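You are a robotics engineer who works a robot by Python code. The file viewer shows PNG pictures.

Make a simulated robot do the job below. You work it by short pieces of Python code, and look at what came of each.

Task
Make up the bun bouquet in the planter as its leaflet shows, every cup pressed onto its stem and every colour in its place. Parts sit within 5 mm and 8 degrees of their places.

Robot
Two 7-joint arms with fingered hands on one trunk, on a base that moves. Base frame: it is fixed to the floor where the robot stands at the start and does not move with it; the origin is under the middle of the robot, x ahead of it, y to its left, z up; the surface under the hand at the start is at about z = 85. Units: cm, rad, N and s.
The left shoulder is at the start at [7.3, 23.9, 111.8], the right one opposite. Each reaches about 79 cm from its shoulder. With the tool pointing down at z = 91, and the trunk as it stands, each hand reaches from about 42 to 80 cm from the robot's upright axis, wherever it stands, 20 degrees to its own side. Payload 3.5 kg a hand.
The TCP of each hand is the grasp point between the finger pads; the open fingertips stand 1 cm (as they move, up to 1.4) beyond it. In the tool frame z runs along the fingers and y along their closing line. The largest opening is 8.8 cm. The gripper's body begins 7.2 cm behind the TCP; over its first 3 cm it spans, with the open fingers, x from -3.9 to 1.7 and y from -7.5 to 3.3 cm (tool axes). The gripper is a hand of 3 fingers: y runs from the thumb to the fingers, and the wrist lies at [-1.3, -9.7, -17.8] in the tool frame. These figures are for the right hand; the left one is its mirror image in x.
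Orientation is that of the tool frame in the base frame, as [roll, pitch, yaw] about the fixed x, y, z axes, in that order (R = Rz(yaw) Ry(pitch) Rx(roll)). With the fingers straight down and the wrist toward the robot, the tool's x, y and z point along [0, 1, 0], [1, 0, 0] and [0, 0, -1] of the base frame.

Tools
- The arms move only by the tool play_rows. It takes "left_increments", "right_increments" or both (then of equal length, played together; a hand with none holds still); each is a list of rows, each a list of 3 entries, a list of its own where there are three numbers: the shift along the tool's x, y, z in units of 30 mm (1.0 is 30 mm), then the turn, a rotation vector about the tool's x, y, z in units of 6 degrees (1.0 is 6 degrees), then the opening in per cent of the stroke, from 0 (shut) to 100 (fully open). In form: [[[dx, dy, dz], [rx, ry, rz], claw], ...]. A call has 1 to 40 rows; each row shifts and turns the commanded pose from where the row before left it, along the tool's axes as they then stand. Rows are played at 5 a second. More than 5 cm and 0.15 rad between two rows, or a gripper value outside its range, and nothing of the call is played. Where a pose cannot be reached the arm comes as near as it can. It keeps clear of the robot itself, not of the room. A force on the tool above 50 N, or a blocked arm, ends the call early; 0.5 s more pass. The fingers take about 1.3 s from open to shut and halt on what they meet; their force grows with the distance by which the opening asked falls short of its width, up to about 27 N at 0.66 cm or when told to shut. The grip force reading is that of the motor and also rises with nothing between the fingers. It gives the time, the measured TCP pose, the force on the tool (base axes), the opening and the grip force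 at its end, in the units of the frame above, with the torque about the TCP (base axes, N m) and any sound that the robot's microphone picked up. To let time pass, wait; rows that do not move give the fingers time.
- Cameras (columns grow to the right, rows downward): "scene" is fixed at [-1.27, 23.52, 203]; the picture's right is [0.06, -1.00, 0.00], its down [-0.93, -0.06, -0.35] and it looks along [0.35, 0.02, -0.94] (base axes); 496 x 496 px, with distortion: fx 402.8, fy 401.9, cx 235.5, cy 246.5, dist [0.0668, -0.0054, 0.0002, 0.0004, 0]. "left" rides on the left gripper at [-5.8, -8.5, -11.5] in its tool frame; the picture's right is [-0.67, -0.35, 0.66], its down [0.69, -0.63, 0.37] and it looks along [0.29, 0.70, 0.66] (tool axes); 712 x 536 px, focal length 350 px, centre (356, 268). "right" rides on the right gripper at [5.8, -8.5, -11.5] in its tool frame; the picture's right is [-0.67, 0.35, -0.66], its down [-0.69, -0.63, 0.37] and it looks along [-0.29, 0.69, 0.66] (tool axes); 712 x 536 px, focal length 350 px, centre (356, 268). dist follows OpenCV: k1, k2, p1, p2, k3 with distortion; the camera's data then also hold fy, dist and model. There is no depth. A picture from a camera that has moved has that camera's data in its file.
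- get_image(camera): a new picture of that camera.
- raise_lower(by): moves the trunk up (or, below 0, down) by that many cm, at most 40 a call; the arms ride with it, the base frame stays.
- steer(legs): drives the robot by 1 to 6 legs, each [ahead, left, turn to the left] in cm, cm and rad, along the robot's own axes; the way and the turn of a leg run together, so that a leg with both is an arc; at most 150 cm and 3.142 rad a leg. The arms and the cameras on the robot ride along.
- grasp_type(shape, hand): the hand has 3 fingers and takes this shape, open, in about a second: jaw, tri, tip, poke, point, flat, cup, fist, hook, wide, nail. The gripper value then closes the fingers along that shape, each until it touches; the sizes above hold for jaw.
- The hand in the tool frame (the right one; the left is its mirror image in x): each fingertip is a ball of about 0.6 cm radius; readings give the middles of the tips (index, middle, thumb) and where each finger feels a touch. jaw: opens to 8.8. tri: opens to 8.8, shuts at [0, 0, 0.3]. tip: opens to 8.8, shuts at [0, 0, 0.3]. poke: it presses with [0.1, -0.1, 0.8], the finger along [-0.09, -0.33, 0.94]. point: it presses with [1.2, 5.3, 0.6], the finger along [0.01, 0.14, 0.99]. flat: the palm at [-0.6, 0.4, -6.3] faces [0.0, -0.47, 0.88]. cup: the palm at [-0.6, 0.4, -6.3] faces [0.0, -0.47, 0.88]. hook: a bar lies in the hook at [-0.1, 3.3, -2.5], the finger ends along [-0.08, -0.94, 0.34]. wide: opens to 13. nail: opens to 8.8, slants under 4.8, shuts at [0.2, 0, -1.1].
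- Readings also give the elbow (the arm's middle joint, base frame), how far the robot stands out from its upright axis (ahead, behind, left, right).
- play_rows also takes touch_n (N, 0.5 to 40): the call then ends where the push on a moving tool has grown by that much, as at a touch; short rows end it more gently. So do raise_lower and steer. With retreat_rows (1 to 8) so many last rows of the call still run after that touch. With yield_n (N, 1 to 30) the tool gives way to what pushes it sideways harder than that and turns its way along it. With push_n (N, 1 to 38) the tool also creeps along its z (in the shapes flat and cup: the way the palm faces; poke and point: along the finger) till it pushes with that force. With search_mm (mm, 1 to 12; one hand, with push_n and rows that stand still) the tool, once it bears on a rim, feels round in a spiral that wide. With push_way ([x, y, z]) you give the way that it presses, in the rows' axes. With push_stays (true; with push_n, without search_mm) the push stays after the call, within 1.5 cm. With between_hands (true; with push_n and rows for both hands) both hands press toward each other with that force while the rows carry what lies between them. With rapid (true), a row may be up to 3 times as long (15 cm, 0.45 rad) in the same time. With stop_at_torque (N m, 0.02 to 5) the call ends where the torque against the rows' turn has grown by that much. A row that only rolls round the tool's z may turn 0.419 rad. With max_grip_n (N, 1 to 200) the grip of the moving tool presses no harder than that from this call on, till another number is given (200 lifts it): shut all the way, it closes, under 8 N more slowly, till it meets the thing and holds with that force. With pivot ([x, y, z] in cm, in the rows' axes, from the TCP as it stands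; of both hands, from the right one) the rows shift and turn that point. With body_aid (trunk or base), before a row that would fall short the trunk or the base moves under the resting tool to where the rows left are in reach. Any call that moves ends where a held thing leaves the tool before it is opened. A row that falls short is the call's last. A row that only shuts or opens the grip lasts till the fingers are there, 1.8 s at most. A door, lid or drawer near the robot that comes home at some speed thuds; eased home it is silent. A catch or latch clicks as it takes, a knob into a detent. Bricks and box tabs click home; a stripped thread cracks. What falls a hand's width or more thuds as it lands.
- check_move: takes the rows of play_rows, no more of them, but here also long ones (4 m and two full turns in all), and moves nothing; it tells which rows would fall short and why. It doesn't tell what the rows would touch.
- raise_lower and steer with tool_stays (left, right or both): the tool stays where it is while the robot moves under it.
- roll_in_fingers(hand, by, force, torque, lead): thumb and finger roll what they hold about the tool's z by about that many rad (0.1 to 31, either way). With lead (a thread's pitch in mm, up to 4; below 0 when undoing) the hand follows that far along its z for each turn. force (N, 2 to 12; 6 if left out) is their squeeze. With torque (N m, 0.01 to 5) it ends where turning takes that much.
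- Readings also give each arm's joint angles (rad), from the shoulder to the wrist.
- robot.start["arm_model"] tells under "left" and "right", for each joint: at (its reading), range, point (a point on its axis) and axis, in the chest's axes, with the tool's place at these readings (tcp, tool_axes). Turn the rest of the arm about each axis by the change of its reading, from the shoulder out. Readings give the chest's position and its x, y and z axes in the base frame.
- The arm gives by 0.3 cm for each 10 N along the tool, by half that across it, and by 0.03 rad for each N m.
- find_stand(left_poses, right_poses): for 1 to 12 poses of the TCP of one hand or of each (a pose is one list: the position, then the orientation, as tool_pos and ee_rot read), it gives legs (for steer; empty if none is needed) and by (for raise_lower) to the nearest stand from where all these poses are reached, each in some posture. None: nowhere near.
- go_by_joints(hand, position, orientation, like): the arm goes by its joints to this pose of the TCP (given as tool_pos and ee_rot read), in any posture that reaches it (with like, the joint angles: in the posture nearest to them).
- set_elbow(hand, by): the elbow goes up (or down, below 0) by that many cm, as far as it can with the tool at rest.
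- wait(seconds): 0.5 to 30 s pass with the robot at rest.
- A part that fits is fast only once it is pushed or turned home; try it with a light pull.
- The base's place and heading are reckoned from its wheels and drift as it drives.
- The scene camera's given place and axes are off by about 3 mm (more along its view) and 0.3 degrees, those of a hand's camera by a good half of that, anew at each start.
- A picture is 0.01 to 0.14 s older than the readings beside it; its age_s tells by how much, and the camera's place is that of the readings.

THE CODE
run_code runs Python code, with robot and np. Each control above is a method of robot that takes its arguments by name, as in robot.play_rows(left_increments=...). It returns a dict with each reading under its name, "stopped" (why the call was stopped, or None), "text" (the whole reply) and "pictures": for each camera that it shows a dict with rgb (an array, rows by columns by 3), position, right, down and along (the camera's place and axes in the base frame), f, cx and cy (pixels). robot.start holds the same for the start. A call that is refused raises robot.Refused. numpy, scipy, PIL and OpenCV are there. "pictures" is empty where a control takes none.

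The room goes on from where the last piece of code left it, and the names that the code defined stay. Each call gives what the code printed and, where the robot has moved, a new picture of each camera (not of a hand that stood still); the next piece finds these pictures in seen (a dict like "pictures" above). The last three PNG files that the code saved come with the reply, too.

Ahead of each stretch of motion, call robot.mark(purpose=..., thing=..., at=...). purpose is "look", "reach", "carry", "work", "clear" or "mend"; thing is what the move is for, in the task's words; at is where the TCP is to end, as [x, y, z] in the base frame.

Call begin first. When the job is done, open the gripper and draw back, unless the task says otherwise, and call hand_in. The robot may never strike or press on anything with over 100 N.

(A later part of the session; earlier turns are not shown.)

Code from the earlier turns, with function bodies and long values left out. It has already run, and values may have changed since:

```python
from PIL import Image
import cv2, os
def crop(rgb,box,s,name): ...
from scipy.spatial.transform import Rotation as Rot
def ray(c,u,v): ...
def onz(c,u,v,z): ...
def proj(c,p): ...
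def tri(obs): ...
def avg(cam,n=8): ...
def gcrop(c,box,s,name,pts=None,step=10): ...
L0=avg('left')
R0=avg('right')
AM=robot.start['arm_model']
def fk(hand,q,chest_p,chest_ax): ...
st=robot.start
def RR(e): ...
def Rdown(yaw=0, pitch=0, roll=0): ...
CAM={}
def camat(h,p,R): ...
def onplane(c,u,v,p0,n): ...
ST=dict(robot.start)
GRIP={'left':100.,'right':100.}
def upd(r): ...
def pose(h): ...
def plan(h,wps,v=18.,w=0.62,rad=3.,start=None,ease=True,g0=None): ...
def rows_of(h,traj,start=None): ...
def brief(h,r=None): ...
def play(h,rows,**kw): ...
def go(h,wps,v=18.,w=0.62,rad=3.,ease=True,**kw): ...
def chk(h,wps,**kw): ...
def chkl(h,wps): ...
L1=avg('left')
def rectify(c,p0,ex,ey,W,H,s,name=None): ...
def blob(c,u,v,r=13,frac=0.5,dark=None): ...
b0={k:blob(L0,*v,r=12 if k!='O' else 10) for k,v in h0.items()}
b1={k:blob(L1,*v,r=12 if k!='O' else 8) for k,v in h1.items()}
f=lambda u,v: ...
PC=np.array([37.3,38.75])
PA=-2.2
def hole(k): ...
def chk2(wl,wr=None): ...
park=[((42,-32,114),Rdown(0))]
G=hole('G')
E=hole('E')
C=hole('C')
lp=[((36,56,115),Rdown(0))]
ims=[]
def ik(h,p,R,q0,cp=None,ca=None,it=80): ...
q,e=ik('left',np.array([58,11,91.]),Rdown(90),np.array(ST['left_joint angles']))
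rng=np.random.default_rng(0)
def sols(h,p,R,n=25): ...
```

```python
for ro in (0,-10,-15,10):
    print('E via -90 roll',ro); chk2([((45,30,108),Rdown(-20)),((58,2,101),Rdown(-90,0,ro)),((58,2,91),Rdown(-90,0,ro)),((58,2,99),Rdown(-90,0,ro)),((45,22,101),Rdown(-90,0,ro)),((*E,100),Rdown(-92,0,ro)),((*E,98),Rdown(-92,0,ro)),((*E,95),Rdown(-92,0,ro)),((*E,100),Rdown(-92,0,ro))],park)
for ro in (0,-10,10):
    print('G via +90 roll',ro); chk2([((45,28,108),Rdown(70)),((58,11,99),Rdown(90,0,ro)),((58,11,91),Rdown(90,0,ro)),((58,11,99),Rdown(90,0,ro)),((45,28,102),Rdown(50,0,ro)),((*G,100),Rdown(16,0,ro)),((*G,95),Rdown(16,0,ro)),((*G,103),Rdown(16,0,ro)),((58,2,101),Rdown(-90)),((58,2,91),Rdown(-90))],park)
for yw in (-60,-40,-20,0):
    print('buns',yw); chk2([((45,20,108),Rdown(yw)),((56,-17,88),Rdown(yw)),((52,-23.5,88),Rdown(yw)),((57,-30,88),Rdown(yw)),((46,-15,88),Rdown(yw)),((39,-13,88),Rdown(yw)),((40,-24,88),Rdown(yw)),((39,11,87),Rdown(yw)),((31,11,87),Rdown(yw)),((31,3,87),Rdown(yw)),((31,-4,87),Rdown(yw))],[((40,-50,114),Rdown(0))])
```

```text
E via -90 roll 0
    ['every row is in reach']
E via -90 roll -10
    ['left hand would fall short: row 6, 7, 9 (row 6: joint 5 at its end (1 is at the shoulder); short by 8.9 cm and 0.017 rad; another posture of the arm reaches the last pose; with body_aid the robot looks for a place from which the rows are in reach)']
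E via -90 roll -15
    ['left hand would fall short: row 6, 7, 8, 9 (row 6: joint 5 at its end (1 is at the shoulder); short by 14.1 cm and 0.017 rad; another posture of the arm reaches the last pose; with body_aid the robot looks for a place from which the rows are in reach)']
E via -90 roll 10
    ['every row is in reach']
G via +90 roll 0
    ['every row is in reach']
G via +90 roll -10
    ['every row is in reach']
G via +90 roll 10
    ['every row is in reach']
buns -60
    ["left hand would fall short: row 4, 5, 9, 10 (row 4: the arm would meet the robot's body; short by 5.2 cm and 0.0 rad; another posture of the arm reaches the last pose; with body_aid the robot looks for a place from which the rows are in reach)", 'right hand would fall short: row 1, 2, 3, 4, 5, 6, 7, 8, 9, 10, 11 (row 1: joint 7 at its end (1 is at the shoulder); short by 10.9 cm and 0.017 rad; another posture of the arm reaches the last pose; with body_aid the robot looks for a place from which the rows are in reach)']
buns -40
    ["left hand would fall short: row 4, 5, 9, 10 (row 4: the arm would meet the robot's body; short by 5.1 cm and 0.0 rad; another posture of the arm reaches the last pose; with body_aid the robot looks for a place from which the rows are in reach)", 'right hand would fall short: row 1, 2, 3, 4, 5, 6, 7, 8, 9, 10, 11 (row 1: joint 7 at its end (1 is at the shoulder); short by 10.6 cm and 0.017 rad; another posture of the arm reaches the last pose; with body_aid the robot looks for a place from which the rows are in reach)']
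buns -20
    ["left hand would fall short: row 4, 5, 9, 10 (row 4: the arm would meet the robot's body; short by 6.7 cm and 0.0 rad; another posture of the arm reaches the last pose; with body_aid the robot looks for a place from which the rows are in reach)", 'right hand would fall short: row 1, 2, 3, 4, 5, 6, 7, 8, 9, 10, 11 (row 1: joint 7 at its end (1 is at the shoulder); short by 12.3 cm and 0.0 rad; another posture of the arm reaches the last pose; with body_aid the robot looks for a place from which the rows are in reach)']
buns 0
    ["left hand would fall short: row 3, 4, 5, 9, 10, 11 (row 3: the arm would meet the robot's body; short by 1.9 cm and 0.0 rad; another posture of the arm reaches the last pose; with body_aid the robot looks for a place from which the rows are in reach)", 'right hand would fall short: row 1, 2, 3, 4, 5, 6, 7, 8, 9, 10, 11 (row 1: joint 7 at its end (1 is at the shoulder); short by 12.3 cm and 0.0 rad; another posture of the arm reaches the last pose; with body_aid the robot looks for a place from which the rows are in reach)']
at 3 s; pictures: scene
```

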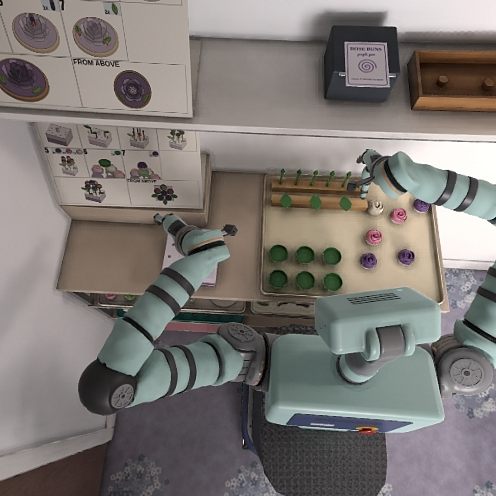

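```python
def both(wl,wr,v=18.,w=0.62,rad=3.,check=False,**kw):
    rl=rows_of('left',plan('left',wl,v,w,rad)); rr=rows_of('right',plan('right',wr,v,w,rad))
    n=max(len(rl),len(rr))
    for x in (rl,rr):
        while len(x)<n: x.append([[0,0,0],[0,0,0],x[-1][2]])
    if check:
        r=robot.check_move(left_increments=rl,right_increments=rr); print(n,[l for l in r['text'].split('\n') if 'fingertips' not in l]); return r
    r=upd(robot.play_rows(left_increments=rl,right_increments=rr,**kw)); GRIP['left']=rl[-1][2];GRIP['right']=rr[-1][2]
    brief('left',r);brief('right',r); return r
def ok(r): return 'fall short' not in r['text']
wl=[((46,24,109),Rdown(70),65),((57.5,11.5,99),Rdown(90),32)]; wr=[((43,-30,114),Rdown(0),100)]
if ok(both(wl,wr,check=True)):
    robot.mark(purpose='reach',thing='first leaf',at=[57.5,11.5,99])
    r=upd(robot.grasp_type(shape='tip',hand='left')); print(r['left_fingertips'])
    r=both(wl,wr); print(r['text'])
    L2=avg('left')
```

```text
14 ['left hand would fall short: row 7, 8, 9, 10, 11, 12, 13, 14 (row 7: joint 2, 7 at its end (1 is at the shoulder); short by 1.8 cm and 0.035 rad; another posture of the arm reaches the last pose; with body_aid the robot looks for a place from which the rows are in reach)']
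at 3 s; pictures: scene
```

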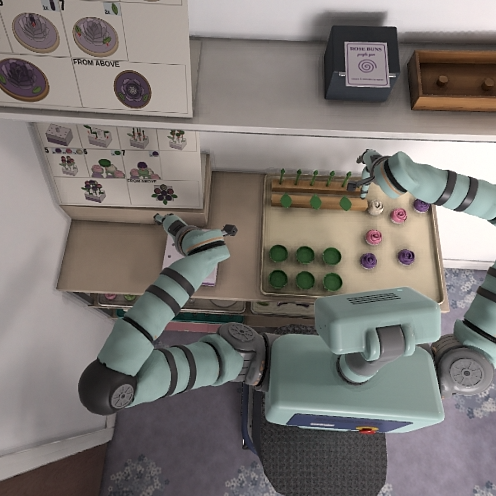

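```python
from scipy.optimize import least_squares
def ikm(h,p,R,q0,cp=None,ca=None,wm=0.15):
    cp=ST['chest position'] if cp is None else cp; ca=ST['chest axes'] if ca is None else ca
    lo,hi=np.array(AM[h]['range']).T
    def f(q):
        a,B,_=fk(h,q,cp,ca); m=np.minimum(q-lo,hi-q)
        return np.r_[a-p,20*Rot.from_matrix(R.T@B).as_rotvec(),0.1*(q-q0),np.maximum(0,0.35-m)*wm*3]
    s=least_squares(f,np.clip(q0,lo+1e-3,hi-1e-3),bounds=(lo,hi),max_nfev=30); return s.x,np.linalg.norm(s.fun[:6])
def track(h,q,wps,cp=None,verbose=True):
    cp=ST['chest position'] if cp is None else cp
    p,R,_=fk(h,q,cp,ST['chest axes']); worst=0
    for wp in wps:
        tr=plan(h,[wp],v=25,w=1.0,start=(p,R),ease=False); w_=0
        for a,B,g in tr:
            q,e=ikm(h,a,B,q,cp); w_=max(w_,e)
        p,R=np.array(wp[0],float),wp[1]; worst=max(worst,w_)
        if verbose: print(np.array(wp[0]),'yaw %.0f'%np.degrees(np.arctan2(R[1,1],R[0,1])),'err %.2f'%w_,q,'elbow',fk(h,q,cp,ST['chest axes'])[2][3])
    return q,worst
qn=np.array(ST['left_joint angles'])
print('same branch')
for yw,pi_,ro in [(60,0,0),(75,0,0),(90,0,30),(90,0,-20),(75,0,-20),(90,-20,0),(90,20,0)]:
    print(yw,pi_,ro,end=' ');q,e=track('left',qn,[((46,24,109),Rdown(40)),((58,11,96),Rdown(yw,pi_,ro)),((58,11,91),Rdown(yw,pi_,ro))],verbose=False);print(q,round(e,2))
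print('other branch')
qb=np.array([1.92,0.42,-1.86,1.08,-2.21,2.13,-1.34])
q,_=track('left',qb,[((58,11,96),Rdown(90)),((*G,100),Rdown(16)),((*G,95),Rdown(16)),((58,2,96),Rdown(-90)),((*E,99),Rdown(-92)),((58,-7,96),Rdown(-90)),((*C,99),Rdown(-20)),((64,-12.5,96),Rdown(0)),((*hole('A'),104),Rdown(0)),((*hole('F'),104),Rdown(0)),((58,11,96),Rdown(-90)),((*G,100),Rdown(-164))])
```

```text
same branch
60 0 0 [-1.15  2.57  1.28  1.95  1.59 -1.28  2.64] 14.45
75 0 0 [-1.15  2.57  1.3   1.93  1.73 -1.37  2.84] 15.84
90 0 30 [-1.15  2.57  1.33  1.79  2.24 -1.59  2.81] 21.29
90 0 -20 [-1.15  2.57  1.28  1.89  1.69 -1.28  3.  ] 15.74
75 0 -20 [-1.15  2.57  1.26  1.97  1.49 -1.25  3.  ] 13.53
90 -20 0 [-1.15  2.57  1.27  1.83  1.98 -1.2   2.91] 13.53
90 20 0 [-1.15  2.57  1.33  1.93  1.8  -1.6   3.  ] 20.98
other branch
[58 11 96] yaw 90 err 0.00 [ 2.02  0.45 -1.88  1.1  -2.18  2.2  -1.42] elbow [ 37.56  21.29 121.49]
[ 35.54  44.96 100.  ] yaw 16 err 0.00 [ 2.03  2.38 -1.86  2.38 -2.19  1.24 -2.7 ] elbow [ -1.74  51.42 118.04]
[35.54 44.96 95.  ] yaw 16 err 0.00 [ 1.88  2.33 -1.96  2.4  -2.31  1.01 -2.5 ] elbow [ -0.91  51.47 119.47]
[58  2 96] yaw -90 err 9.03 [ 2.25  0.74 -2.27  1.76 -1.57  0.02 -3.  ] elbow [ 34.12  28.57 128.87]
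[30.85 39.   99.  ] yaw -92 err 8.13 [ 2.37  1.83 -2.57  1.6  -2.86 -1.93 -1.22] elbow [ 13.17  51.63 122.92]
[58 -7 96] yaw -90 err 7.90 [ 2.18  0.3  -2.37  0.94 -2.61 -1.02 -1.12] elbow [ 36.16  16.53 123.78]
[35.07 32.7  99.  ] yaw -20 err 1.81 [ 1.85  2.22 -1.72  2.51 -1.85  0.93 -3.  ] elbow [  2.5   52.01 121.04]
[ 64.  -12.5  96. ] yaw 0 err 0.09 [ 2.04  0.04 -1.86  0.66 -1.84  1.19 -2.33] elbow [ 35.07   9.67 118.12]
[ 43.14  38.53 104.  ] yaw 0 err 0.00 [ 2.35  2.06 -2.04  2.22 -2.04  1.24 -2.82] elbow [  7.78  52.67 120.57]
[ 32.71  42.36 104.  ] yaw 0 err 0.45 [ 1.39  2.51 -1.26  2.42 -1.58  0.86 -3.  ] elbow [ -5.03  47.02 126.45]
[58 11 96] yaw -90 err 6.34 [ 2.19  0.72 -2.44  1.24 -2.68 -1.06 -1.36] elbow [ 35.07  28.94 126.89]
[ 35.54  44.96 100.  ] yaw -164 err 2.94 [ 1.25  1.7  -1.06  1.66 -2.86 -2.83 -1.22] elbow [ 17.03  51.89 118.71]
at 3 s; pictures: none, as the robot has not moved
```

```python
def chkp(wl,wr=None,v=24.,w=0.72,h='left',show=True):
    o='right' if h=='left' else 'left'
    rl=rows_of(h,plan(h,wl,v,w,ease=False)); kw={}
    if wr:
        rr=rows_of(o,plan(o,wr,v,w,ease=False)); n=max(len(rl),len(rr))
        for x in (rl,rr):
            while len(x)<n: x.append([[0,0,0],[0,0,0],x[-1][2]])
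        kw[o+'_increments']=rr[:40]
    kw[h+'_increments']=rl[:40]
    r=robot.check_move(**kw); t=[l.split('; with body')[0] for l in r['text'].split('\n') if 'fingertips' not in l]
    if show: print('  n=%d'%len(rl),t)
    return 'fall short' not in r['text']
wr=[((43,-30,114),Rdown(0),100)]
for yw,pi_,ro in [(40,0,0),(50,0,0),(60,0,0),(70,0,0),(80,0,0),(90,0,0),(90,0,30),(90,0,-20),(75,0,-20),(75,0,20),(90,-20,0),(90,20,0)]:
    print(yw,pi_,ro,end=''); chkp([((50,22,106),Rdown(20)),((58,11,98),Rdown(yw,pi_,ro)),((58,11,91),Rdown(yw,pi_,ro))],wr)
for yw in (-100,-120,-140,-164):
    print('G',yw,end=''); chkp([((45,30,104),Rdown(-60)),((45,30,100),Rdown(yw)),((*G,99),Rdown(yw)),((*G,95),Rdown(yw))],wr)
```

```text
40 0 0  n=10 ['every row is in reach']
50 0 0  n=11 ['every row is in reach']
60 0 0  n=12 ['every row is in reach']
70 0 0  n=13 ['every row is in reach']
80 0 0  n=14 ['every row is in reach']
90 0 0  n=16 ['every row is in reach']
90 0 30  n=16 ['left hand would fall short: row 13, 14, 15 (row 13: joint 5, 7 at its end (1 is at the shoulder); short by 0.3 cm and 0.035 rad; the last pose is in reach with the trunk moved by -10.0 cm']
90 0 -20  n=16 ['left hand would fall short: row 14, 15, 16 (row 14: joint 3, 7 at its end (1 is at the shoulder); short by 0.7 cm and 0.07 rad; another posture of the arm reaches the last pose']
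75 0 -20  n=14 ['left hand would fall short: row 14 (row 14: joint 3, 7 at its end (1 is at the shoulder); short by 4.7 cm and 0.017 rad; another posture of the arm reaches the last pose']
75 0 20  n=14 ['every row is in reach']
90 -20 0  n=16 ['every row is in reach']
90 20 0  n=16 ["left hand would fall short: row 14, 15, 16 (row 14: the arm would meet the robot's body; short by 0.4 cm and 0.035 rad; the last pose is in reach with the trunk moved by 5.0 cm"]
G -100  n=23 ['left hand would fall short: row 21, 22 (row 21: joint 5 at its end (1 is at the shoulder); short by 4.4 cm and 0.0 rad; another posture of the arm reaches the last pose']
G -120  n=26 ['left hand would fall short: row 21, 22, 23, 24, 25 (row 21: joint 5 at its end (1 is at the shoulder); short by 0.3 cm and 0.14 rad; another posture of the arm reaches the last pose']
G -140  n=28 ['left hand would fall short: row 20, 21, 22, 23, 24, 25, 26, 27 (row 20: joint 5 at its end (1 is at the shoulder); short by 0.2 cm and 0.105 rad; another posture of the arm reaches the last pose']
G -164  n=31 ['left hand would fall short: row 20, 21, 22, 23, 24, 25, 26, 27, 29 (row 20: joint 5 at its end (1 is at the shoulder); short by 0.2 cm and 0.122 rad; another posture of the arm reaches the last pose']
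at 3 s; pictures: scene
```

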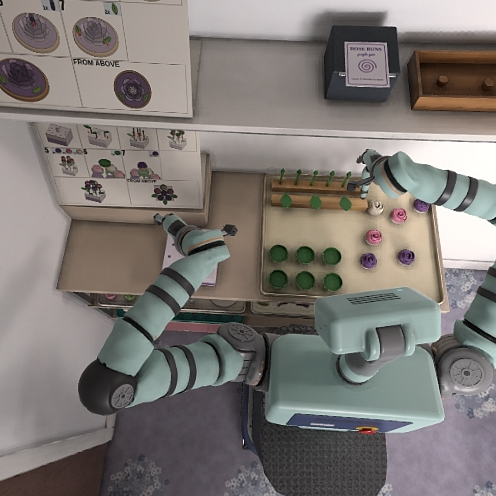

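```python
best=None
for yv in (50,45,40,30,20):
    wl=[((50,22,107),Rdown(yv),60),((57.5,11.5,99),Rdown(90),34)]
    print(yv,end='')
    if chkp(wl+[((58,11,90.8),Rdown(90))],wr,v=18,w=0.62) and ok(both(wl,wr,check=True)): best=wl;break
if best:
    robot.mark(purpose='reach',thing='first leaf',at=[57.5,11.5,99])
    r=upd(robot.grasp_type(shape='tip',hand='left')); print(r['left_fingertips'])
    r=both(wl,wr); print(r['text'])
    L2=avg('left')
```

```text
50  n=15 ['left hand would fall short: row 7, 8, 9, 10, 11, 12, 13, 14, 15 (row 7: joint 2 at its end (1 is at the shoulder); short by 2.4 cm and 0.017 rad; another posture of the arm reaches the last pose']
45  n=16 ['left hand would fall short: row 7, 8, 9, 10, 11, 12, 13, 14, 15, 16 (row 7: joint 2 at its end (1 is at the shoulder); short by 1.1 cm and 0.017 rad; another posture of the arm reaches the last pose']
40  n=17 ['left hand would fall short: row 8, 9, 10, 11, 12, 13, 14, 15, 16, 17 (row 8: joint 2 at its end (1 is at the shoulder); short by 2.2 cm and 0.087 rad; another posture of the arm reaches the last pose']
30  n=18 ['left hand would fall short: row 8, 9, 10, 11, 12, 13, 14, 15, 16, 17, 18 (row 8: joint 2 at its end (1 is at the shoulder); short by 1.0 cm and 0.052 rad; another posture of the arm reaches the last pose']
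20  n=20 ['left hand would fall short: row 9, 10, 11, 12, 13, 14, 15, 16, 17, 18, 19, 20 (row 9: joint 2 at its end (1 is at the shoulder); short by 0.9 cm and 0.052 rad; another posture of the arm reaches the last pose']
at 3 s; pictures: scene
```

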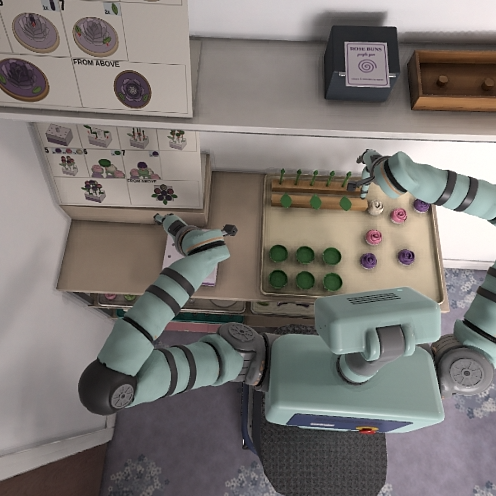

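```python
cp,ca=ST['chest position'],ST['chest axes']
qg,e=ikm('left',np.array([58,11,90.8]),Rdown(90),np.array([2.17,0.25,-2.41,1.07,2.7,-1.69,2.94]));print(qg,e,fk('left',qg,cp,ca)[2][3])
for z,x,y,yw in ((99,57.5,11.5,90),(103,54,14,80)):
    qp,e=ikm('left',np.array([x,y,z]),Rdown(yw),qg);print(qp,e)
    for s in np.linspace(0,1,9):
        q=qn+(qp-qn)*s;p,R,pts=fk('left',q,cp,ca);print('  ',p,'zax',R[:,2],'cam',p+R@CAM['left']['position'],'elbow',pts[3],'wrist',pts[5])
# self-motion at the grasp pose
def selfm(h,p,R,q,step,n):
    out=[]
    for i in range(n):
        def f(qq):
            a,B,_=fk(h,qq,cp,ca); return np.r_[a-p,20*Rot.from_matrix(R.T@B).as_rotvec()]
        J=np.array([(f(q+1e-5*np.eye(7)[k])-f(q))/1e-5 for k in range(7)]).T
        nv=np.linalg.svd(J)[2][-1]
        if i==0: nv*=np.sign(nv[2])*np.sign(step)
        elif nv@last<0: nv=-nv
        last=nv; q=q+abs(step)*nv
        for _ in range(3): q=q-np.linalg.pinv(J)@f(q)
        print('   ',q,fk(h,q,cp,ca)[2][3])
    return q
selfm('left',np.array([58,11,90.8]),Rdown(90),qg,0.4,8);print();selfm('left',np.array([58,11,90.8]),Rdown(90),qg,-0.2,3)
```

```text
[ 2.14  0.28 -2.34  1.07  2.65 -1.74  2.98] 0.004729941225027993 [ 36.54  16.32 122.45]
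[ 2.29  0.37 -2.31  1.13  2.75 -1.87  2.98] 0.005739568238873695
   [ 33.53  38.91 115.24] zax [ 0.12  0.13 -0.98] cam [ 31.37  27.03 125.15] elbow [ -0.68  44.02 132.9 ] wrist [ 24.37  30.07 131.03]
   [ 37.37  38.75 112.24] zax [ 0.12 -0.25 -0.96] cam [ 36.27  31.52 126.04] elbow [  3.59  49.3  127.81] wrist [ 28.84  35.84 130.42]
   [ 41.72  36.11 108.28] zax [ 0.06 -0.53 -0.85] cam [ 42.5   33.42 123.65] elbow [ 10.02  51.81 123.38] wrist [ 35.17  38.48 127.33]
   [ 45.66  31.12 104.09] zax [-0.06 -0.67 -0.74] cam [ 49.12  31.34 119.32] elbow [ 17.58  51.3  120.47] wrist [ 42.27  36.87 123.25]
   [ 48.44  24.95 100.17] zax [-0.19 -0.7  -0.69] cam [ 54.66  25.82 114.47] elbow [ 25.02  47.9  119.47] wrist [ 48.59  31.46 119.39]
   [50.11 19.26 96.87] zax [-0.28 -0.64 -0.72] cam [ 58.34  18.84 110.14] elbow [ 31.14  42.08 120.32] wrist [ 53.02  23.86 116.42]
   [51.6  15.28 94.79] zax [-0.3  -0.49 -0.82] cam [ 60.55  12.42 107.27] elbow [ 35.05  34.54 122.48] wrist [ 55.47  15.88 114.7 ]
   [54.   13.11 95.05] zax [-0.22 -0.26 -0.94] cam [ 62.21   7.39 107.04] elbow [ 36.26  26.1  125.2 ] wrist [ 56.44   8.56 114.67]
   [57.5 11.5 99. ] zax [ 0. -0. -1.] cam [ 63.52   2.91 110.57] elbow [ 34.79  17.57 127.6 ] wrist [ 56.23   1.81 116.78]
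[ 2.48  0.54 -2.33  1.48  2.61 -1.72  2.86] 0.0029620226674355096
   [ 33.53  38.91 115.24] zax [ 0.12  0.13 -0.98] cam [ 31.37  27.03 125.15] elbow [ -0.68  44.02 132.9 ] wrist [ 24.37  30.07 131.03]
   [ 36.81  38.12 112.35] zax [ 0.13 -0.23 -0.96] cam [ 35.23  30.54 125.91] elbow [  2.95  49.08 127.98] wrist [ 27.89  34.99 130.3 ]
   [ 40.59  34.84 109.08] zax [ 0.07 -0.49 -0.87] cam [ 40.3   31.45 124.33] elbow [  8.82  51.65 123.94] wrist [ 33.14  36.85 127.85]
   [ 43.94  29.52 105.98] zax [-0.05 -0.64 -0.77] cam [ 45.77  28.83 121.47] elbow [ 15.89  51.47 121.64] wrist [ 39.13  34.89 124.95]
   [ 46.19  23.37 103.19] zax [-0.18 -0.67 -0.72] cam [ 50.38  23.27 118.24] elbow [ 22.92  48.64 121.45] wrist [ 44.44  29.62 122.42]
   [ 47.45  17.95 100.76] zax [-0.27 -0.6  -0.75] cam [ 53.41  16.56 115.13] elbow [ 28.69  43.55 123.25] wrist [ 48.11  22.54 120.52]
   [48.59 14.54 99.09] zax [-0.29 -0.46 -0.84] cam [ 55.22  10.67 112.69] elbow [ 32.28  36.8  126.46] wrist [ 50.03  15.37 119.31]
   [50.68 13.5  99.29] zax [-0.21 -0.25 -0.95] cam [ 56.75   6.73 112.  ] elbow [ 33.18  29.11 130.24] wrist [ 50.84   9.34 119.15]
   [ 54.  14. 103.] zax [-0. -0. -1.] cam [ 58.44   4.49 114.57] elbow [ 31.39  21.17 133.67] wrist [ 51.07   4.68 120.78]
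    [ 2.03  0.37 -2.09  1.07  2.5  -1.93  3.13] [ 37.58  19.12 120.48]
    [ 1.91  0.42 -1.84  1.08  2.38 -2.14  3.28] [ 38.29  21.32 117.81]
    [ 1.78  0.44 -1.59  1.08  2.32 -2.38  3.43] [ 38.63  22.75 114.73]
    [ 1.67  0.43 -1.37  1.08  2.31 -2.65  3.6 ] [ 38.61  23.38 111.71]
    [ 1.59  0.4  -1.21  1.08  2.41 -2.93  3.81] [ 38.42  23.43 109.54]
    [ 1.57  0.4  -1.18  1.08  2.62 -3.18  4.05] [ 38.35  23.39 109.03]
    [ 1.59  0.41 -1.23  1.08  2.88 -3.39  4.27] [ 38.45  23.44 109.75]
    [ 1.64  0.42 -1.33  1.08  3.15 -3.58  4.47] [ 38.58  23.44 111.14]

    [ 2.18  0.23 -2.46  1.07  2.74 -1.66  2.9 ] [ 35.92  14.79 123.09]
    [ 2.22  0.17 -2.58  1.06  2.84 -1.59  2.82] [ 35.26  13.21 123.5 ]
    [ 2.25  0.11 -2.69  1.06  2.95 -1.53  2.74] [ 34.57  11.64 123.66]
at 3 s; pictures: none, as the robot has not moved
```

```python
pp=np.array([56.5,12,102.5]);Rp=Rdown(85)
qp,e=ikm('left',pp,Rp,qg);print(qp,e)
print(np.array([fk('left',qn+(qp-qn)*s,cp,ca)[0] for s in np.linspace(0,1,9)]))
robot.mark(purpose='clear',thing='room over the tray for the left hand',at=[43,-30,114])
r=go('right',[((43,-30,114),Rdown(0),100)])
robot.mark(purpose='reach',thing='first leaf',at=pp.tolist())
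r=upd(robot.grasp_type(shape='tip',hand='left')); print(r['left_fingertips'])
def eul(R): return Rot.from_matrix(R).as_euler('xyz').tolist()
r=upd(robot.go_by_joints(hand='left',position=pp.tolist(),orientation=eul(Rp),like=qp.tolist())); print(r['text'])
L2=avg('left')
```

```text
[ 2.38  0.44 -2.31  1.25  2.72 -1.85  2.91] 0.0045552268664384955
[[ 33.53  38.91 115.24]
 [ 37.15  38.55 112.46]
 [ 41.31  35.72 108.96]
 [ 45.11  30.66 105.41]
 [ 47.83  24.5  102.17]
 [ 49.49  18.86  99.48]
 [ 50.96  14.96  97.85]
 [ 53.24  13.02  98.38]
 [ 56.5   12.   102.5 ]]
t=5.6 right pos=[ 43.02 -30.13 114.07] yaw=0.1 z_ax=[0.003, 0.002, -1.0] F=[-0.2, 0.9, -0.2] T=[0.02, -0.02, 0.0] open=8.78 ff=0.1 stopped=None
[[-0.15, 4.88, 0.17], [0.78, -0.32, -3.64], [-0.01, -4.98, 0.11]]
time: 10.4
left_tool_pos: [56.46, 11.85, 102.52]
left_ee_rot: [3.14, -0.004, 3.057]
left_force: [-0.1, 0.4, 0.1]
left_wrist_torque: [0.04, 0.01, 0.02]
left_opening: 8.79
left_finger_force: 0.0
left_shape: tip
left_fingertips: [[-0.15, 4.88, 0.17], [0.84, -0.34, -4.0], [-0.01, -4.98, 0.11]]
left_joint angles: [2.375, 0.449, -2.285, 1.26, 2.705, -1.868, 2.937]
left_elbow: [33.4, 19.36, 131.36]
right_tool_pos: [42.93, -30.08, 113.99]
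right_ee_rot: [3.139, -0.004, 1.572]
right_force: [-0.3, 0.4, -0.5]
right_wrist_torque: [-0.02, 0.03, 0.03]
right_opening: 8.78
right_finger_force: 0.0
right_shape: jaw
right_fingertips: [[0.56, 4.86, 0.24], [-0.86, 4.96, 0.22], [-0.04, -4.98, 0.05]]
right_joint angles: [2.068, 1.833, -1.361, 2.218, -1.976, 1.602, -2.735]
right_elbow: [13.4, -51.11, 125.06]
trunk travel left (down, up): [-20.0, 25.5]
robot x, y, heading: [-0.0, 0.1, 0.003]
stands out: [63.3, 23.0, 29.5, 58.5]
chest position: [2.29, -0.09, 112.47]
chest axes: [[0.9854, 0.0002, -0.1702], [0.0, 1.0, 0.0013], [0.1702, -0.0013, 0.9854]]
at 10 s; pictures: scene, right, left
```

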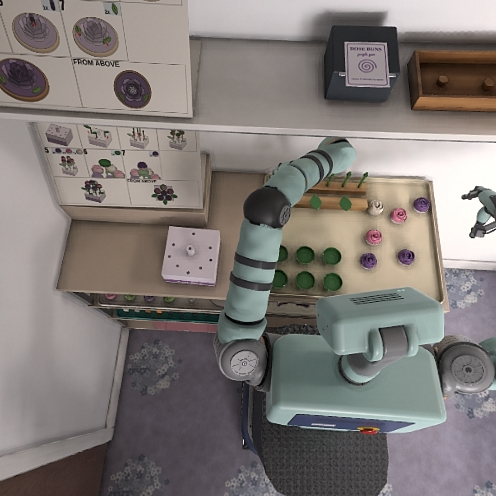

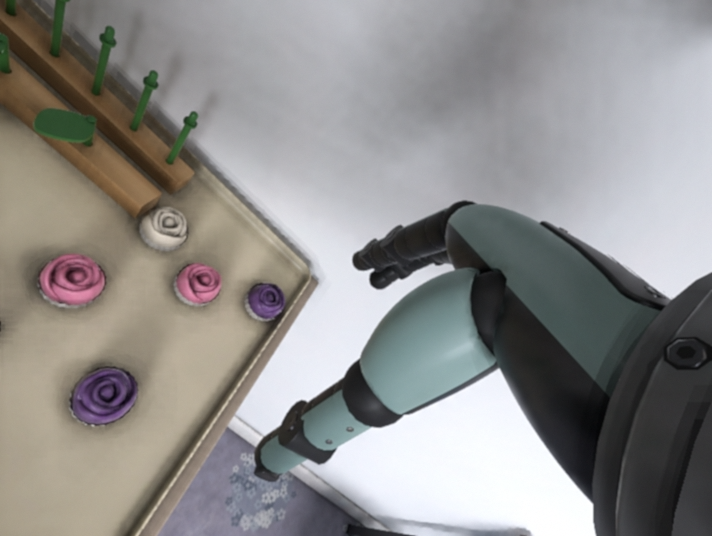

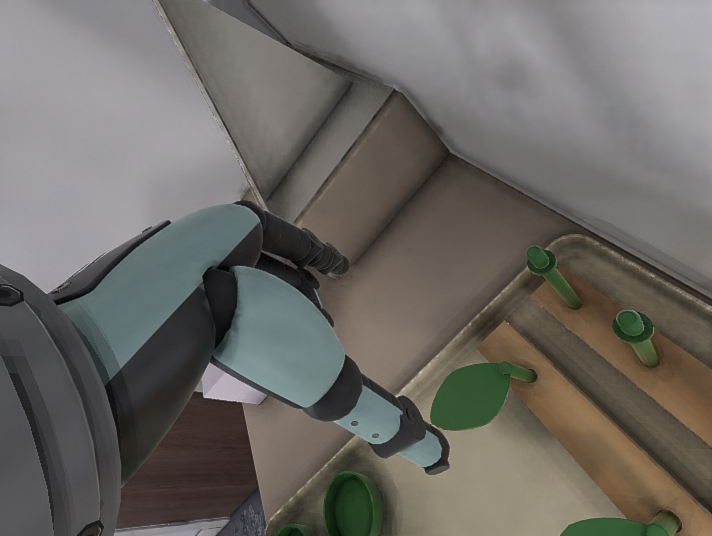

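```python
S2=avg('scene');R2=avg('right')
gcrop(L2,(420,230,712,450),4.5,'a.png',step=10,pts=proj(L2,[(58,11,92.05),(58,11,88),(63.9,12.5,96.6),(63.9,12.5,88),(63.9,7.5,96.6),(63.9,7.5,88)]))
gcrop(L2,(260,450,712,536),3,'b.png',step=20)
gcrop(R2,(0,0,300,440),2.5,'c.png',step=20)
```

```text
at 10 s; pictures: a.png, b.png, c.png
```

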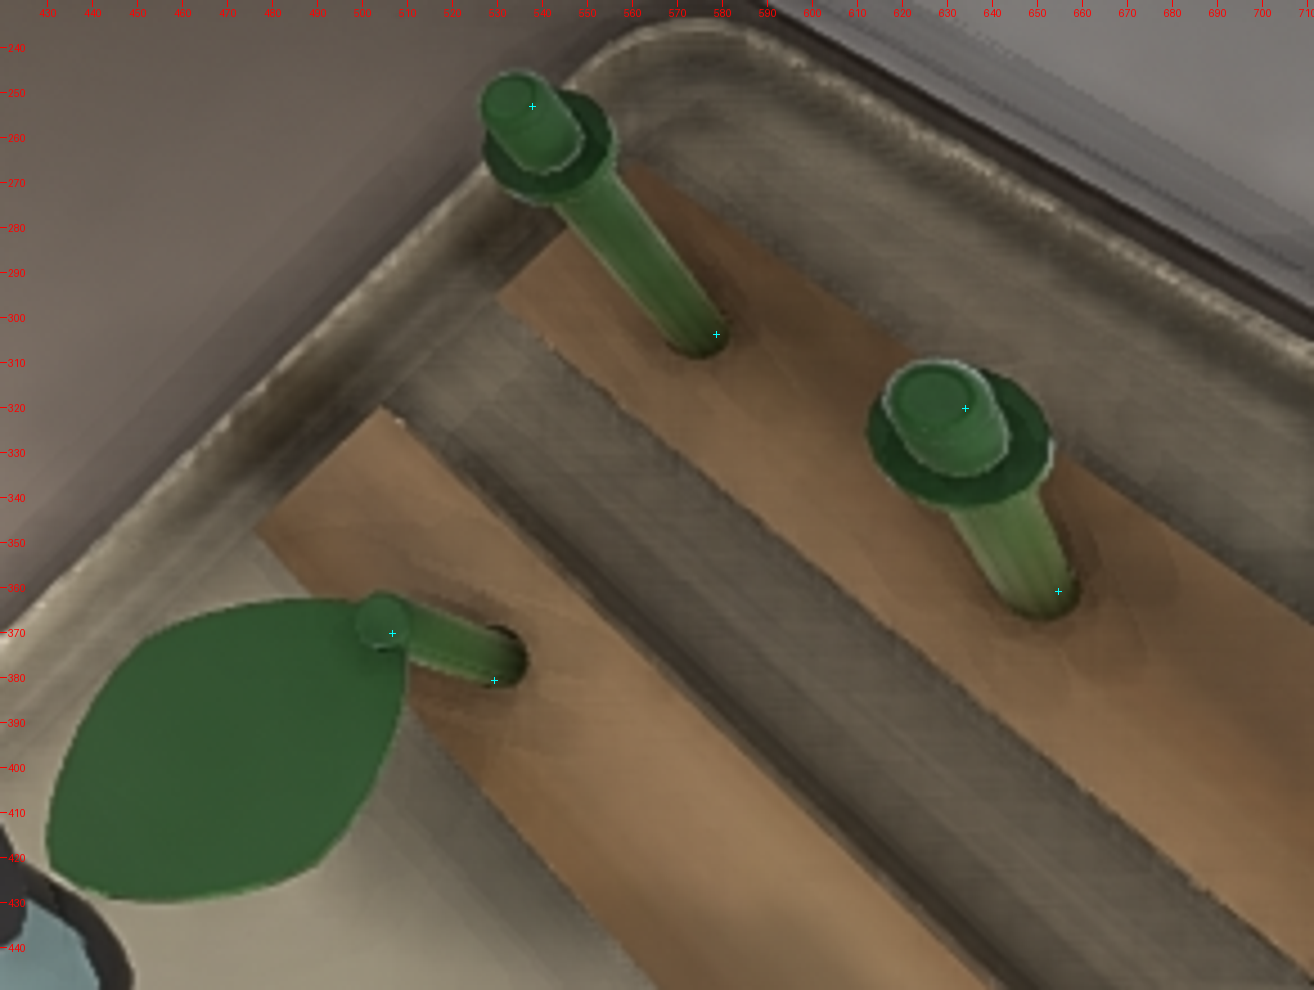

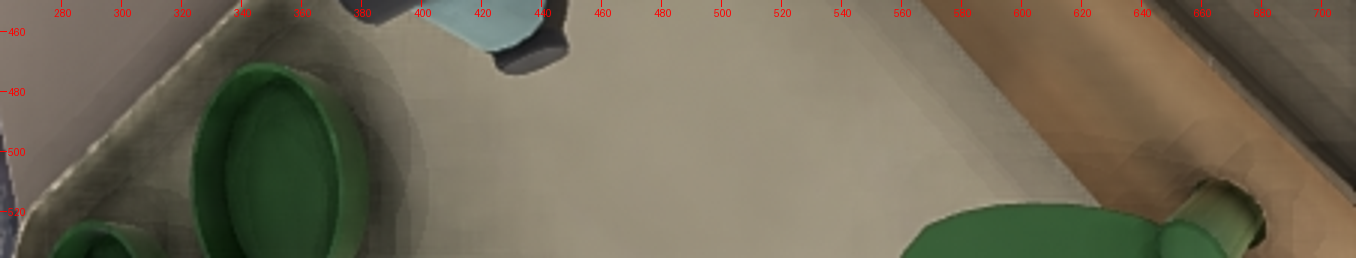

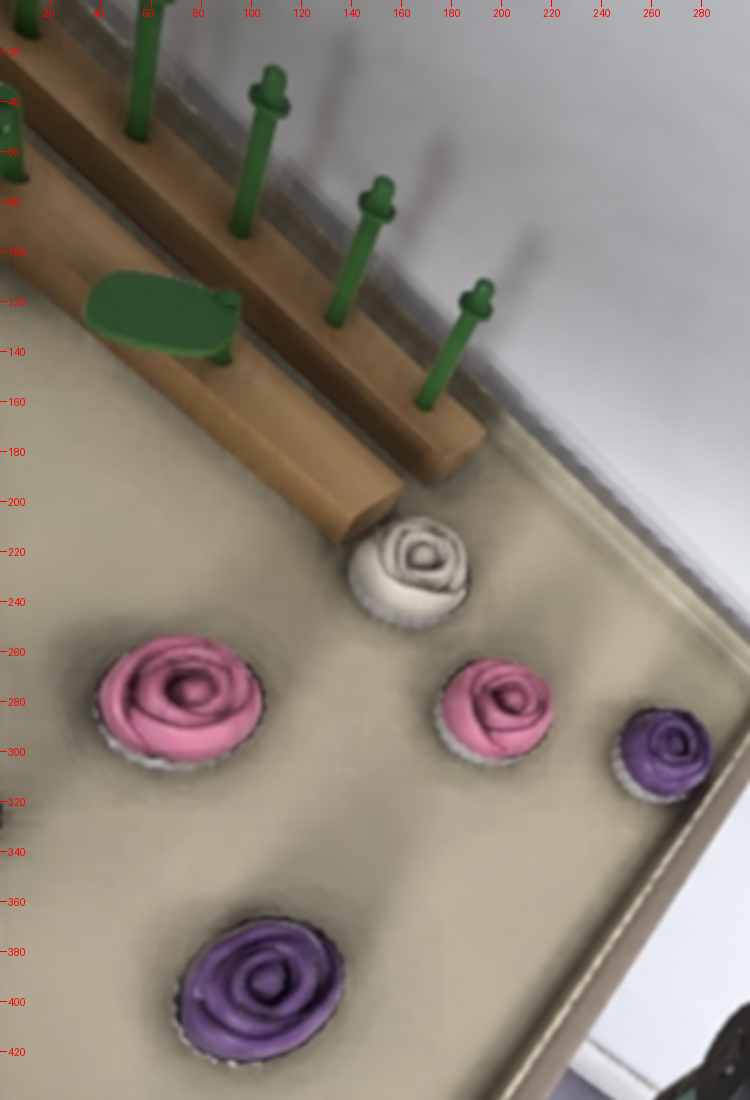

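```python
IM={'L0':('left',L0),'L1':('left',L1),'L2':('left',L2),'R0':('right',R0),'R2':('right',R2),'S2':('scene',S2)}
OBS=[]
def ob(im,**k):
    for n,uv in k.items(): OBS.append((im,n,float(uv[0]),float(uv[1])))
ob('L0',**{'h'+k:v[0] for k,v in b0.items()}); ob('L1',**{'h'+k:v[0] for k,v in b1.items()})
ob('L0',pFR=(560,340),s1t=(555,46.5),s1b=(576.3,109),s2b=(616.5,70),s3b=(660.3,29),l1t=(631,85.5),l1b=(633.3,114),r1=(567.5,131),r2=(587,140.5),r3=(610.5,152),r4=(548.5,121))
ob('L1',pFL=(516.3,302),pNL=(470.5,452.7))
ob('R0',s1t=(122.3,148.5),s1b=(105.3,196),s2b=(145.7,231.5),s3b=(183.3,263.5),s4b=(218,294),s5b=(251.3,322),s6b=(281.7,348),l1t=(70.5,220),r1=(70,186),r2=(44,198.5),r3=(13,214.5),r4=(97,173),s2t=(169.5,191.7),s3t=(213.3,230.5),s4t=(253,266.5),s5t=(289.5,300),s6t=(323.3,331),l2t=(158.7,290.3),l3t=(233.3,351),r5=(279.7,389.5),r6=(301,352.5),r7=(289.7,367))
ob('L2',s1t=(532.8,251.7),s2t=(626.3,318.7),s1b=(574.7,302.5),s2b=(650.7,359),l1t=(504.2,367),l1b=(530.3,375.3),r1=(530,295),r2=(504.3,319.7),r3=(476.3,346))
ob('R2',s3b=(54.5,53.5),s4b=(95.7,92),s5b=(133.7,128),s6b=(169,161),s4t=(109,28),s5t=(152.7,72.5),s6t=(193.7,113),l3t=(90.3,118),r5=(160.5,193),r6=(193.7,172.5),r7=(172.5,182))
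hs={'A':(193.0,233.2),'B':(209.8,247.3),'C':(210.2,259.4),'D':(200,267.4),'E':(187.7,272.0),'F':(177,265.3),'G':(168.9,255.8),'H':(173,244),'O':(189.4,248)}
ob('S2',**{'h'+k:v for k,v in hs.items()}); ob('S2',s1b=(279.7,183.2),s2b=(295,183.7),s3b=(310.7,184.5),s4b=(326.4,185.3),s5b=(342.2,186))
def corr(c,x):
    B=np.array([c['right'],c['down'],c['along']]).T
    B2=B@Rot.from_rotvec(x[3:]).as_matrix(); d=dict(c); d['position']=np.array(c['position'])+B@x[:3]
    d['right'],d['down'],d['along']=B2.T; return d
CORR={k:np.zeros(6) for k in('left','right','scene')}
PTS={}
def bundle(show=True):
    global PTS
    names=sorted({o[1] for o in OBS if sum(p[1]==o[1] for p in OBS)>=2})
    ims=list(IM); obs=[o for o in OBS if o[1] in names]
    P0=np.array([PTS[n] if n in PTS else tri([(IM[o[0]][1],o[2],o[3]) for o in obs if o[1]==n])[0] for n in names])
    sig={'left':[.17]*3+[.003]*3,'right':[.17]*3+[.003]*3,'scene':[.3,.3,.6]+[.005]*3}; ks=list(sig); si=np.array([.04]*3+[.0012]*3)
    by={i:[(names.index(o[1]),o[2],o[3]) for o in obs if o[0]==i] for i in ims}
    def un(x): return {k:x[6*i:6*i+6] for i,k in enumerate(ks)},x[18:18+6*len(ims)].reshape(-1,6),x[18+6*len(ims):].reshape(-1,3)
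    def f(x,det=False):
        C,D,P=un(x); r=[C[k]/sig[k] for k in ks]+[(D/si).ravel()]; dd={}
        for j,i in enumerate(ims):
            if not by[i]: continue
            a=np.array(by[i]); c=corr(IM[i][1],C[IM[i][0]]+D[j]); e=np.atleast_2d(proj(c,P[a[:,0].astype(int)]))-a[:,1:]; r.append(e.ravel()/0.5); dd[i]=e
        for grp in (['h'+k for k in 'ABCDEFGH'],[n for n in names if n[0]=='r' or (n[0] in 'sl' and n[-1]=='b')]):
            z=np.array([P[names.index(n)][2] for n in grp if n in names]); r.append((z-z.mean())/0.03)
        return dd if det else np.concatenate(r)
    s=least_squares(f,np.r_[np.concatenate([CORR[k] for k in ks]),np.zeros(6*len(ims)),P0.ravel()],loss='soft_l1',x_scale='jac')
    C,D,P=un(s.x); CORR.update(C); PTS=dict(zip(names,P))
    if show:
        for k in ks: print(k,C[k][:3],np.degrees(C[k][3:]))
        for j,(i,e) in enumerate(f(s.x,True).items()): print(i,'rms %.2f max %.2f'%(np.sqrt((e**2).mean()),abs(e).max()),D[ims.index(i)][:3],np.degrees(D[ims.index(i)][3:]))
        for n in names: print(n,PTS[n],end='; ')
        print()
bundle()
```

```text
left [ 0.07  0.17 -0.13] [ 0.09  0.06 -0.18]
right [ 0.03 -0.1   0.05] [-0.04  0.05  0.21]
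scene [ 0.1   0.1  -0.03] [-0.19  0.2   0.06]
L0 rms 0.19 max 0.47 [-0.01  0.02 -0.01] [-0.01  0.    0.01]
L1 rms 0.05 max 0.14 [ 0.02 -0.02 -0.01] [ 0.02  0.03 -0.03]
L2 rms 0.19 max 0.38 [-0.    0.01  0.01] [ 0.   -0.02  0.  ]
R0 rms 0.35 max 1.06 [-0.03 -0.   -0.01] [ 0.01 -0.06 -0.  ]
R2 rms 0.70 max 2.68 [ 0.03 -0.    0.01] [-0.02  0.08  0.03]
S2 rms 0.10 max 0.27 [ 0.  0. -0.] [-0.01  0.01  0.  ]
hA [42.8  38.08 93.03]; hB [38.66 32.83 93.03]; hC [34.95 32.4  93.03]; hD [32.4  35.13 93.03]; hE [30.84 38.52 93.03]; hF [32.66 41.79 93.03]; hG [35.4  44.33 93.03]; hH [39.08 43.62 93.03]; hO [37.11 38.29 95.95]; l1b [58.36 10.98 88.18]; l1t [58.04 11.01 92.16]; l3t [57.88 -6.89 92.28]; r1 [62.36 14.95 88.19]; r2 [59.78 14.97 88.18]; r3 [56.93 14.97 88.19]; r4 [65.32 14.84 88.19]; r5 [ 59.55 -14.86  88.19]; r6 [ 64.99 -14.93  88.19]; r7 [ 62.28 -14.54  88.18]; s1b [63.83 12.5  88.19]; s1t [63.78 12.46 96.76]; s2b [63.85  7.49 88.18]; s2t [63.75  7.49 96.7 ]; s3b [63.8   2.56 88.19]; s4b [63.75 -2.44 88.19]; s4t [63.62 -2.45 96.91]; s5b [63.73 -7.45 88.19]; s5t [63.6  -7.41 96.88]; s6b [ 63.71 -12.39  88.19]; s6t [ 63.6  -12.38  96.9 ];
at 10 s; pictures: none, as the robot has not moved
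```

```python
def pic(cam='left',n=6):
    c=avg(cam,n); d=corr(c,CORR[cam]); d['raw']=c; d['pose']=pose(cam) if cam!='scene' else None; return d
def T2B(h,p):
    P,R=pose(h); return P+np.atleast_2d(p)@R.T
Rg=Rdown(87)
wl=[((58.15,11,96),Rg,28),((58.15,11,91.0),Rg,28,8)]
if chkp(wl,v=14,w=0.62):
    robot.mark(purpose='reach',thing='first leaf',at=[58.15,11,91])
    r=go('left',wl,v=14); print(r['left_fingertips'],r['left_joint angles'])
    L3=pic(); 
    gcrop(L3,(290,250,500,440),6,'a.png',pts=proj(L3,np.r_[T2B('left',r['left_fingertips']),[PTS['l1t'],PTS['l1b']],T2B('left',[0,0,.3])]))
```

```text
n=6 ['every row is in reach']
t=12.4 left pos=[58.08 11.16 91.05] yaw=86.9 z_ax=[0.003, 0.003, -1.0] F=[-0.8, -0.9, -0.5] T=[-0.04, -0.05, 0.0] open=2.28 ff=0.0 stopped=None
[[0.03, 1.96, 0.21], [0.7, -0.27, -3.97], [0.03, -1.92, 0.38]] [2.128, 0.339, -2.258, 1.138, 2.539, -1.749, 3.002]
at 12 s; pictures: scene, left, a.png
```

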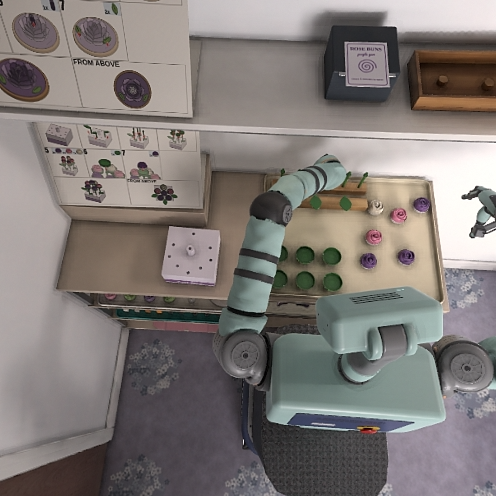

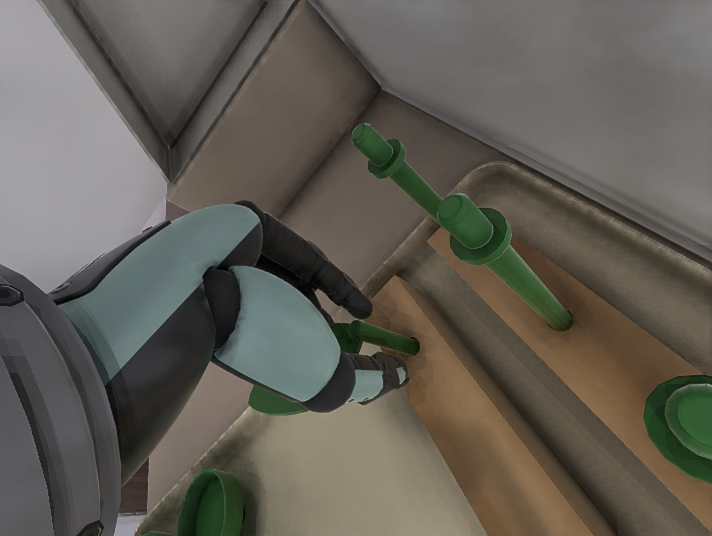

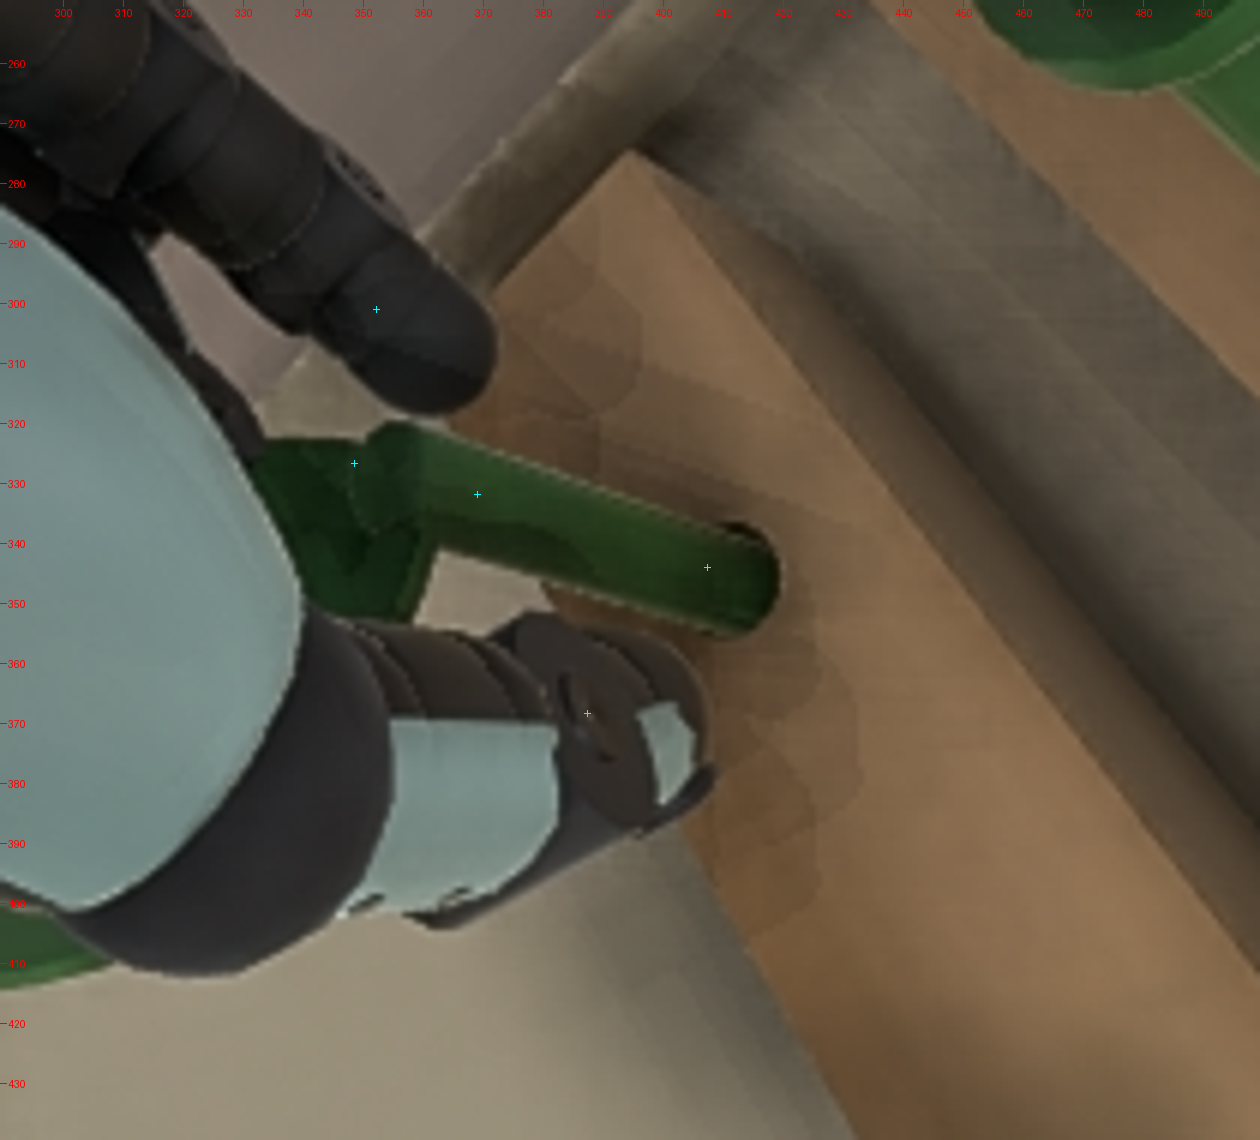

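```python
gcrop(L3,(330,100,600,350),4.5,'a.png',pts=proj(L3,[PTS[k] for k in('s1t','s2t','s2b','r1','r2')]))
IM['L3']=('left',L3['raw'])
ob('L3',l1b=(410.5,346),l1t=(354.8,329),r2=(395,274.5))
bundle()
p,R=pose('left')
print('stalk in tool',R.T@(PTS['l1t']-p),R.T@(PTS['l1b']-p))
```

```text
left [ 0.05  0.13 -0.14] [ 0.03  0.09 -0.14]
right [ 0.03 -0.05  0.1 ] [-0.06  0.07  0.2 ]
scene [ 0.09  0.11 -0.13] [-0.2   0.21  0.08]
L0 rms 0.25 max 0.72 [-0.    0.02 -0.01] [-0.02  0.    0.01]
L1 rms 0.05 max 0.15 [ 0.01 -0.02 -0.  ] [ 0.02  0.01 -0.03]
L2 rms 0.23 max 0.60 [ 0.05  0.03 -0.  ] [-0.01  0.03 -0.  ]
R0 rms 0.38 max 1.05 [-0.03 -0.01 -0.01] [ 0.02 -0.06  0.  ]
R2 rms 0.70 max 2.72 [0.03 0.   0.01] [-0.03  0.1   0.02]
S2 rms 0.11 max 0.29 [ 0.  0. -0.] [-0.01  0.01  0.  ]
L3 rms 0.38 max 0.51 [-0.09 -0.02  0.01] [ 0.   -0.04 -0.  ]
hA [42.77 38.08 93.04]; hB [38.64 32.83 93.04]; hC [34.92 32.4  93.04]; hD [32.37 35.13 93.04]; hE [30.81 38.52 93.04]; hF [32.63 41.8  93.04]; hG [35.37 44.33 93.04]; hH [39.05 43.62 93.04]; hO [37.08 38.3  95.96]; l1b [58.35 10.94 88.08]; l1t [58.07 10.96 92.02]; l3t [57.91 -6.96 92.18]; r1 [62.4  14.91 88.08]; r2 [59.84 14.94 88.06]; r3 [56.96 14.94 88.07]; r4 [65.37 14.8  88.08]; r5 [ 59.58 -14.94  88.08]; r6 [ 65.03 -15.02  88.07]; r7 [ 62.32 -14.62  88.07]; s1b [63.88 12.45 88.07]; s1t [63.82 12.43 96.68]; s2b [63.9   7.43 88.07]; s2t [63.8   7.46 96.59]; s3b [63.84  2.5  88.07]; s4b [63.79 -2.5  88.07]; s4t [63.65 -2.52 96.82]; s5b [63.77 -7.52 88.08]; s5t [63.63 -7.48 96.78]; s6b [ 63.75 -12.47  88.08]; s6t [ 63.63 -12.45  96.81]; 
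stalk in tool [-0.   -0.2  -0.97] [-0.27 -0.21  2.97]
at 12 s; pictures: a.png
```

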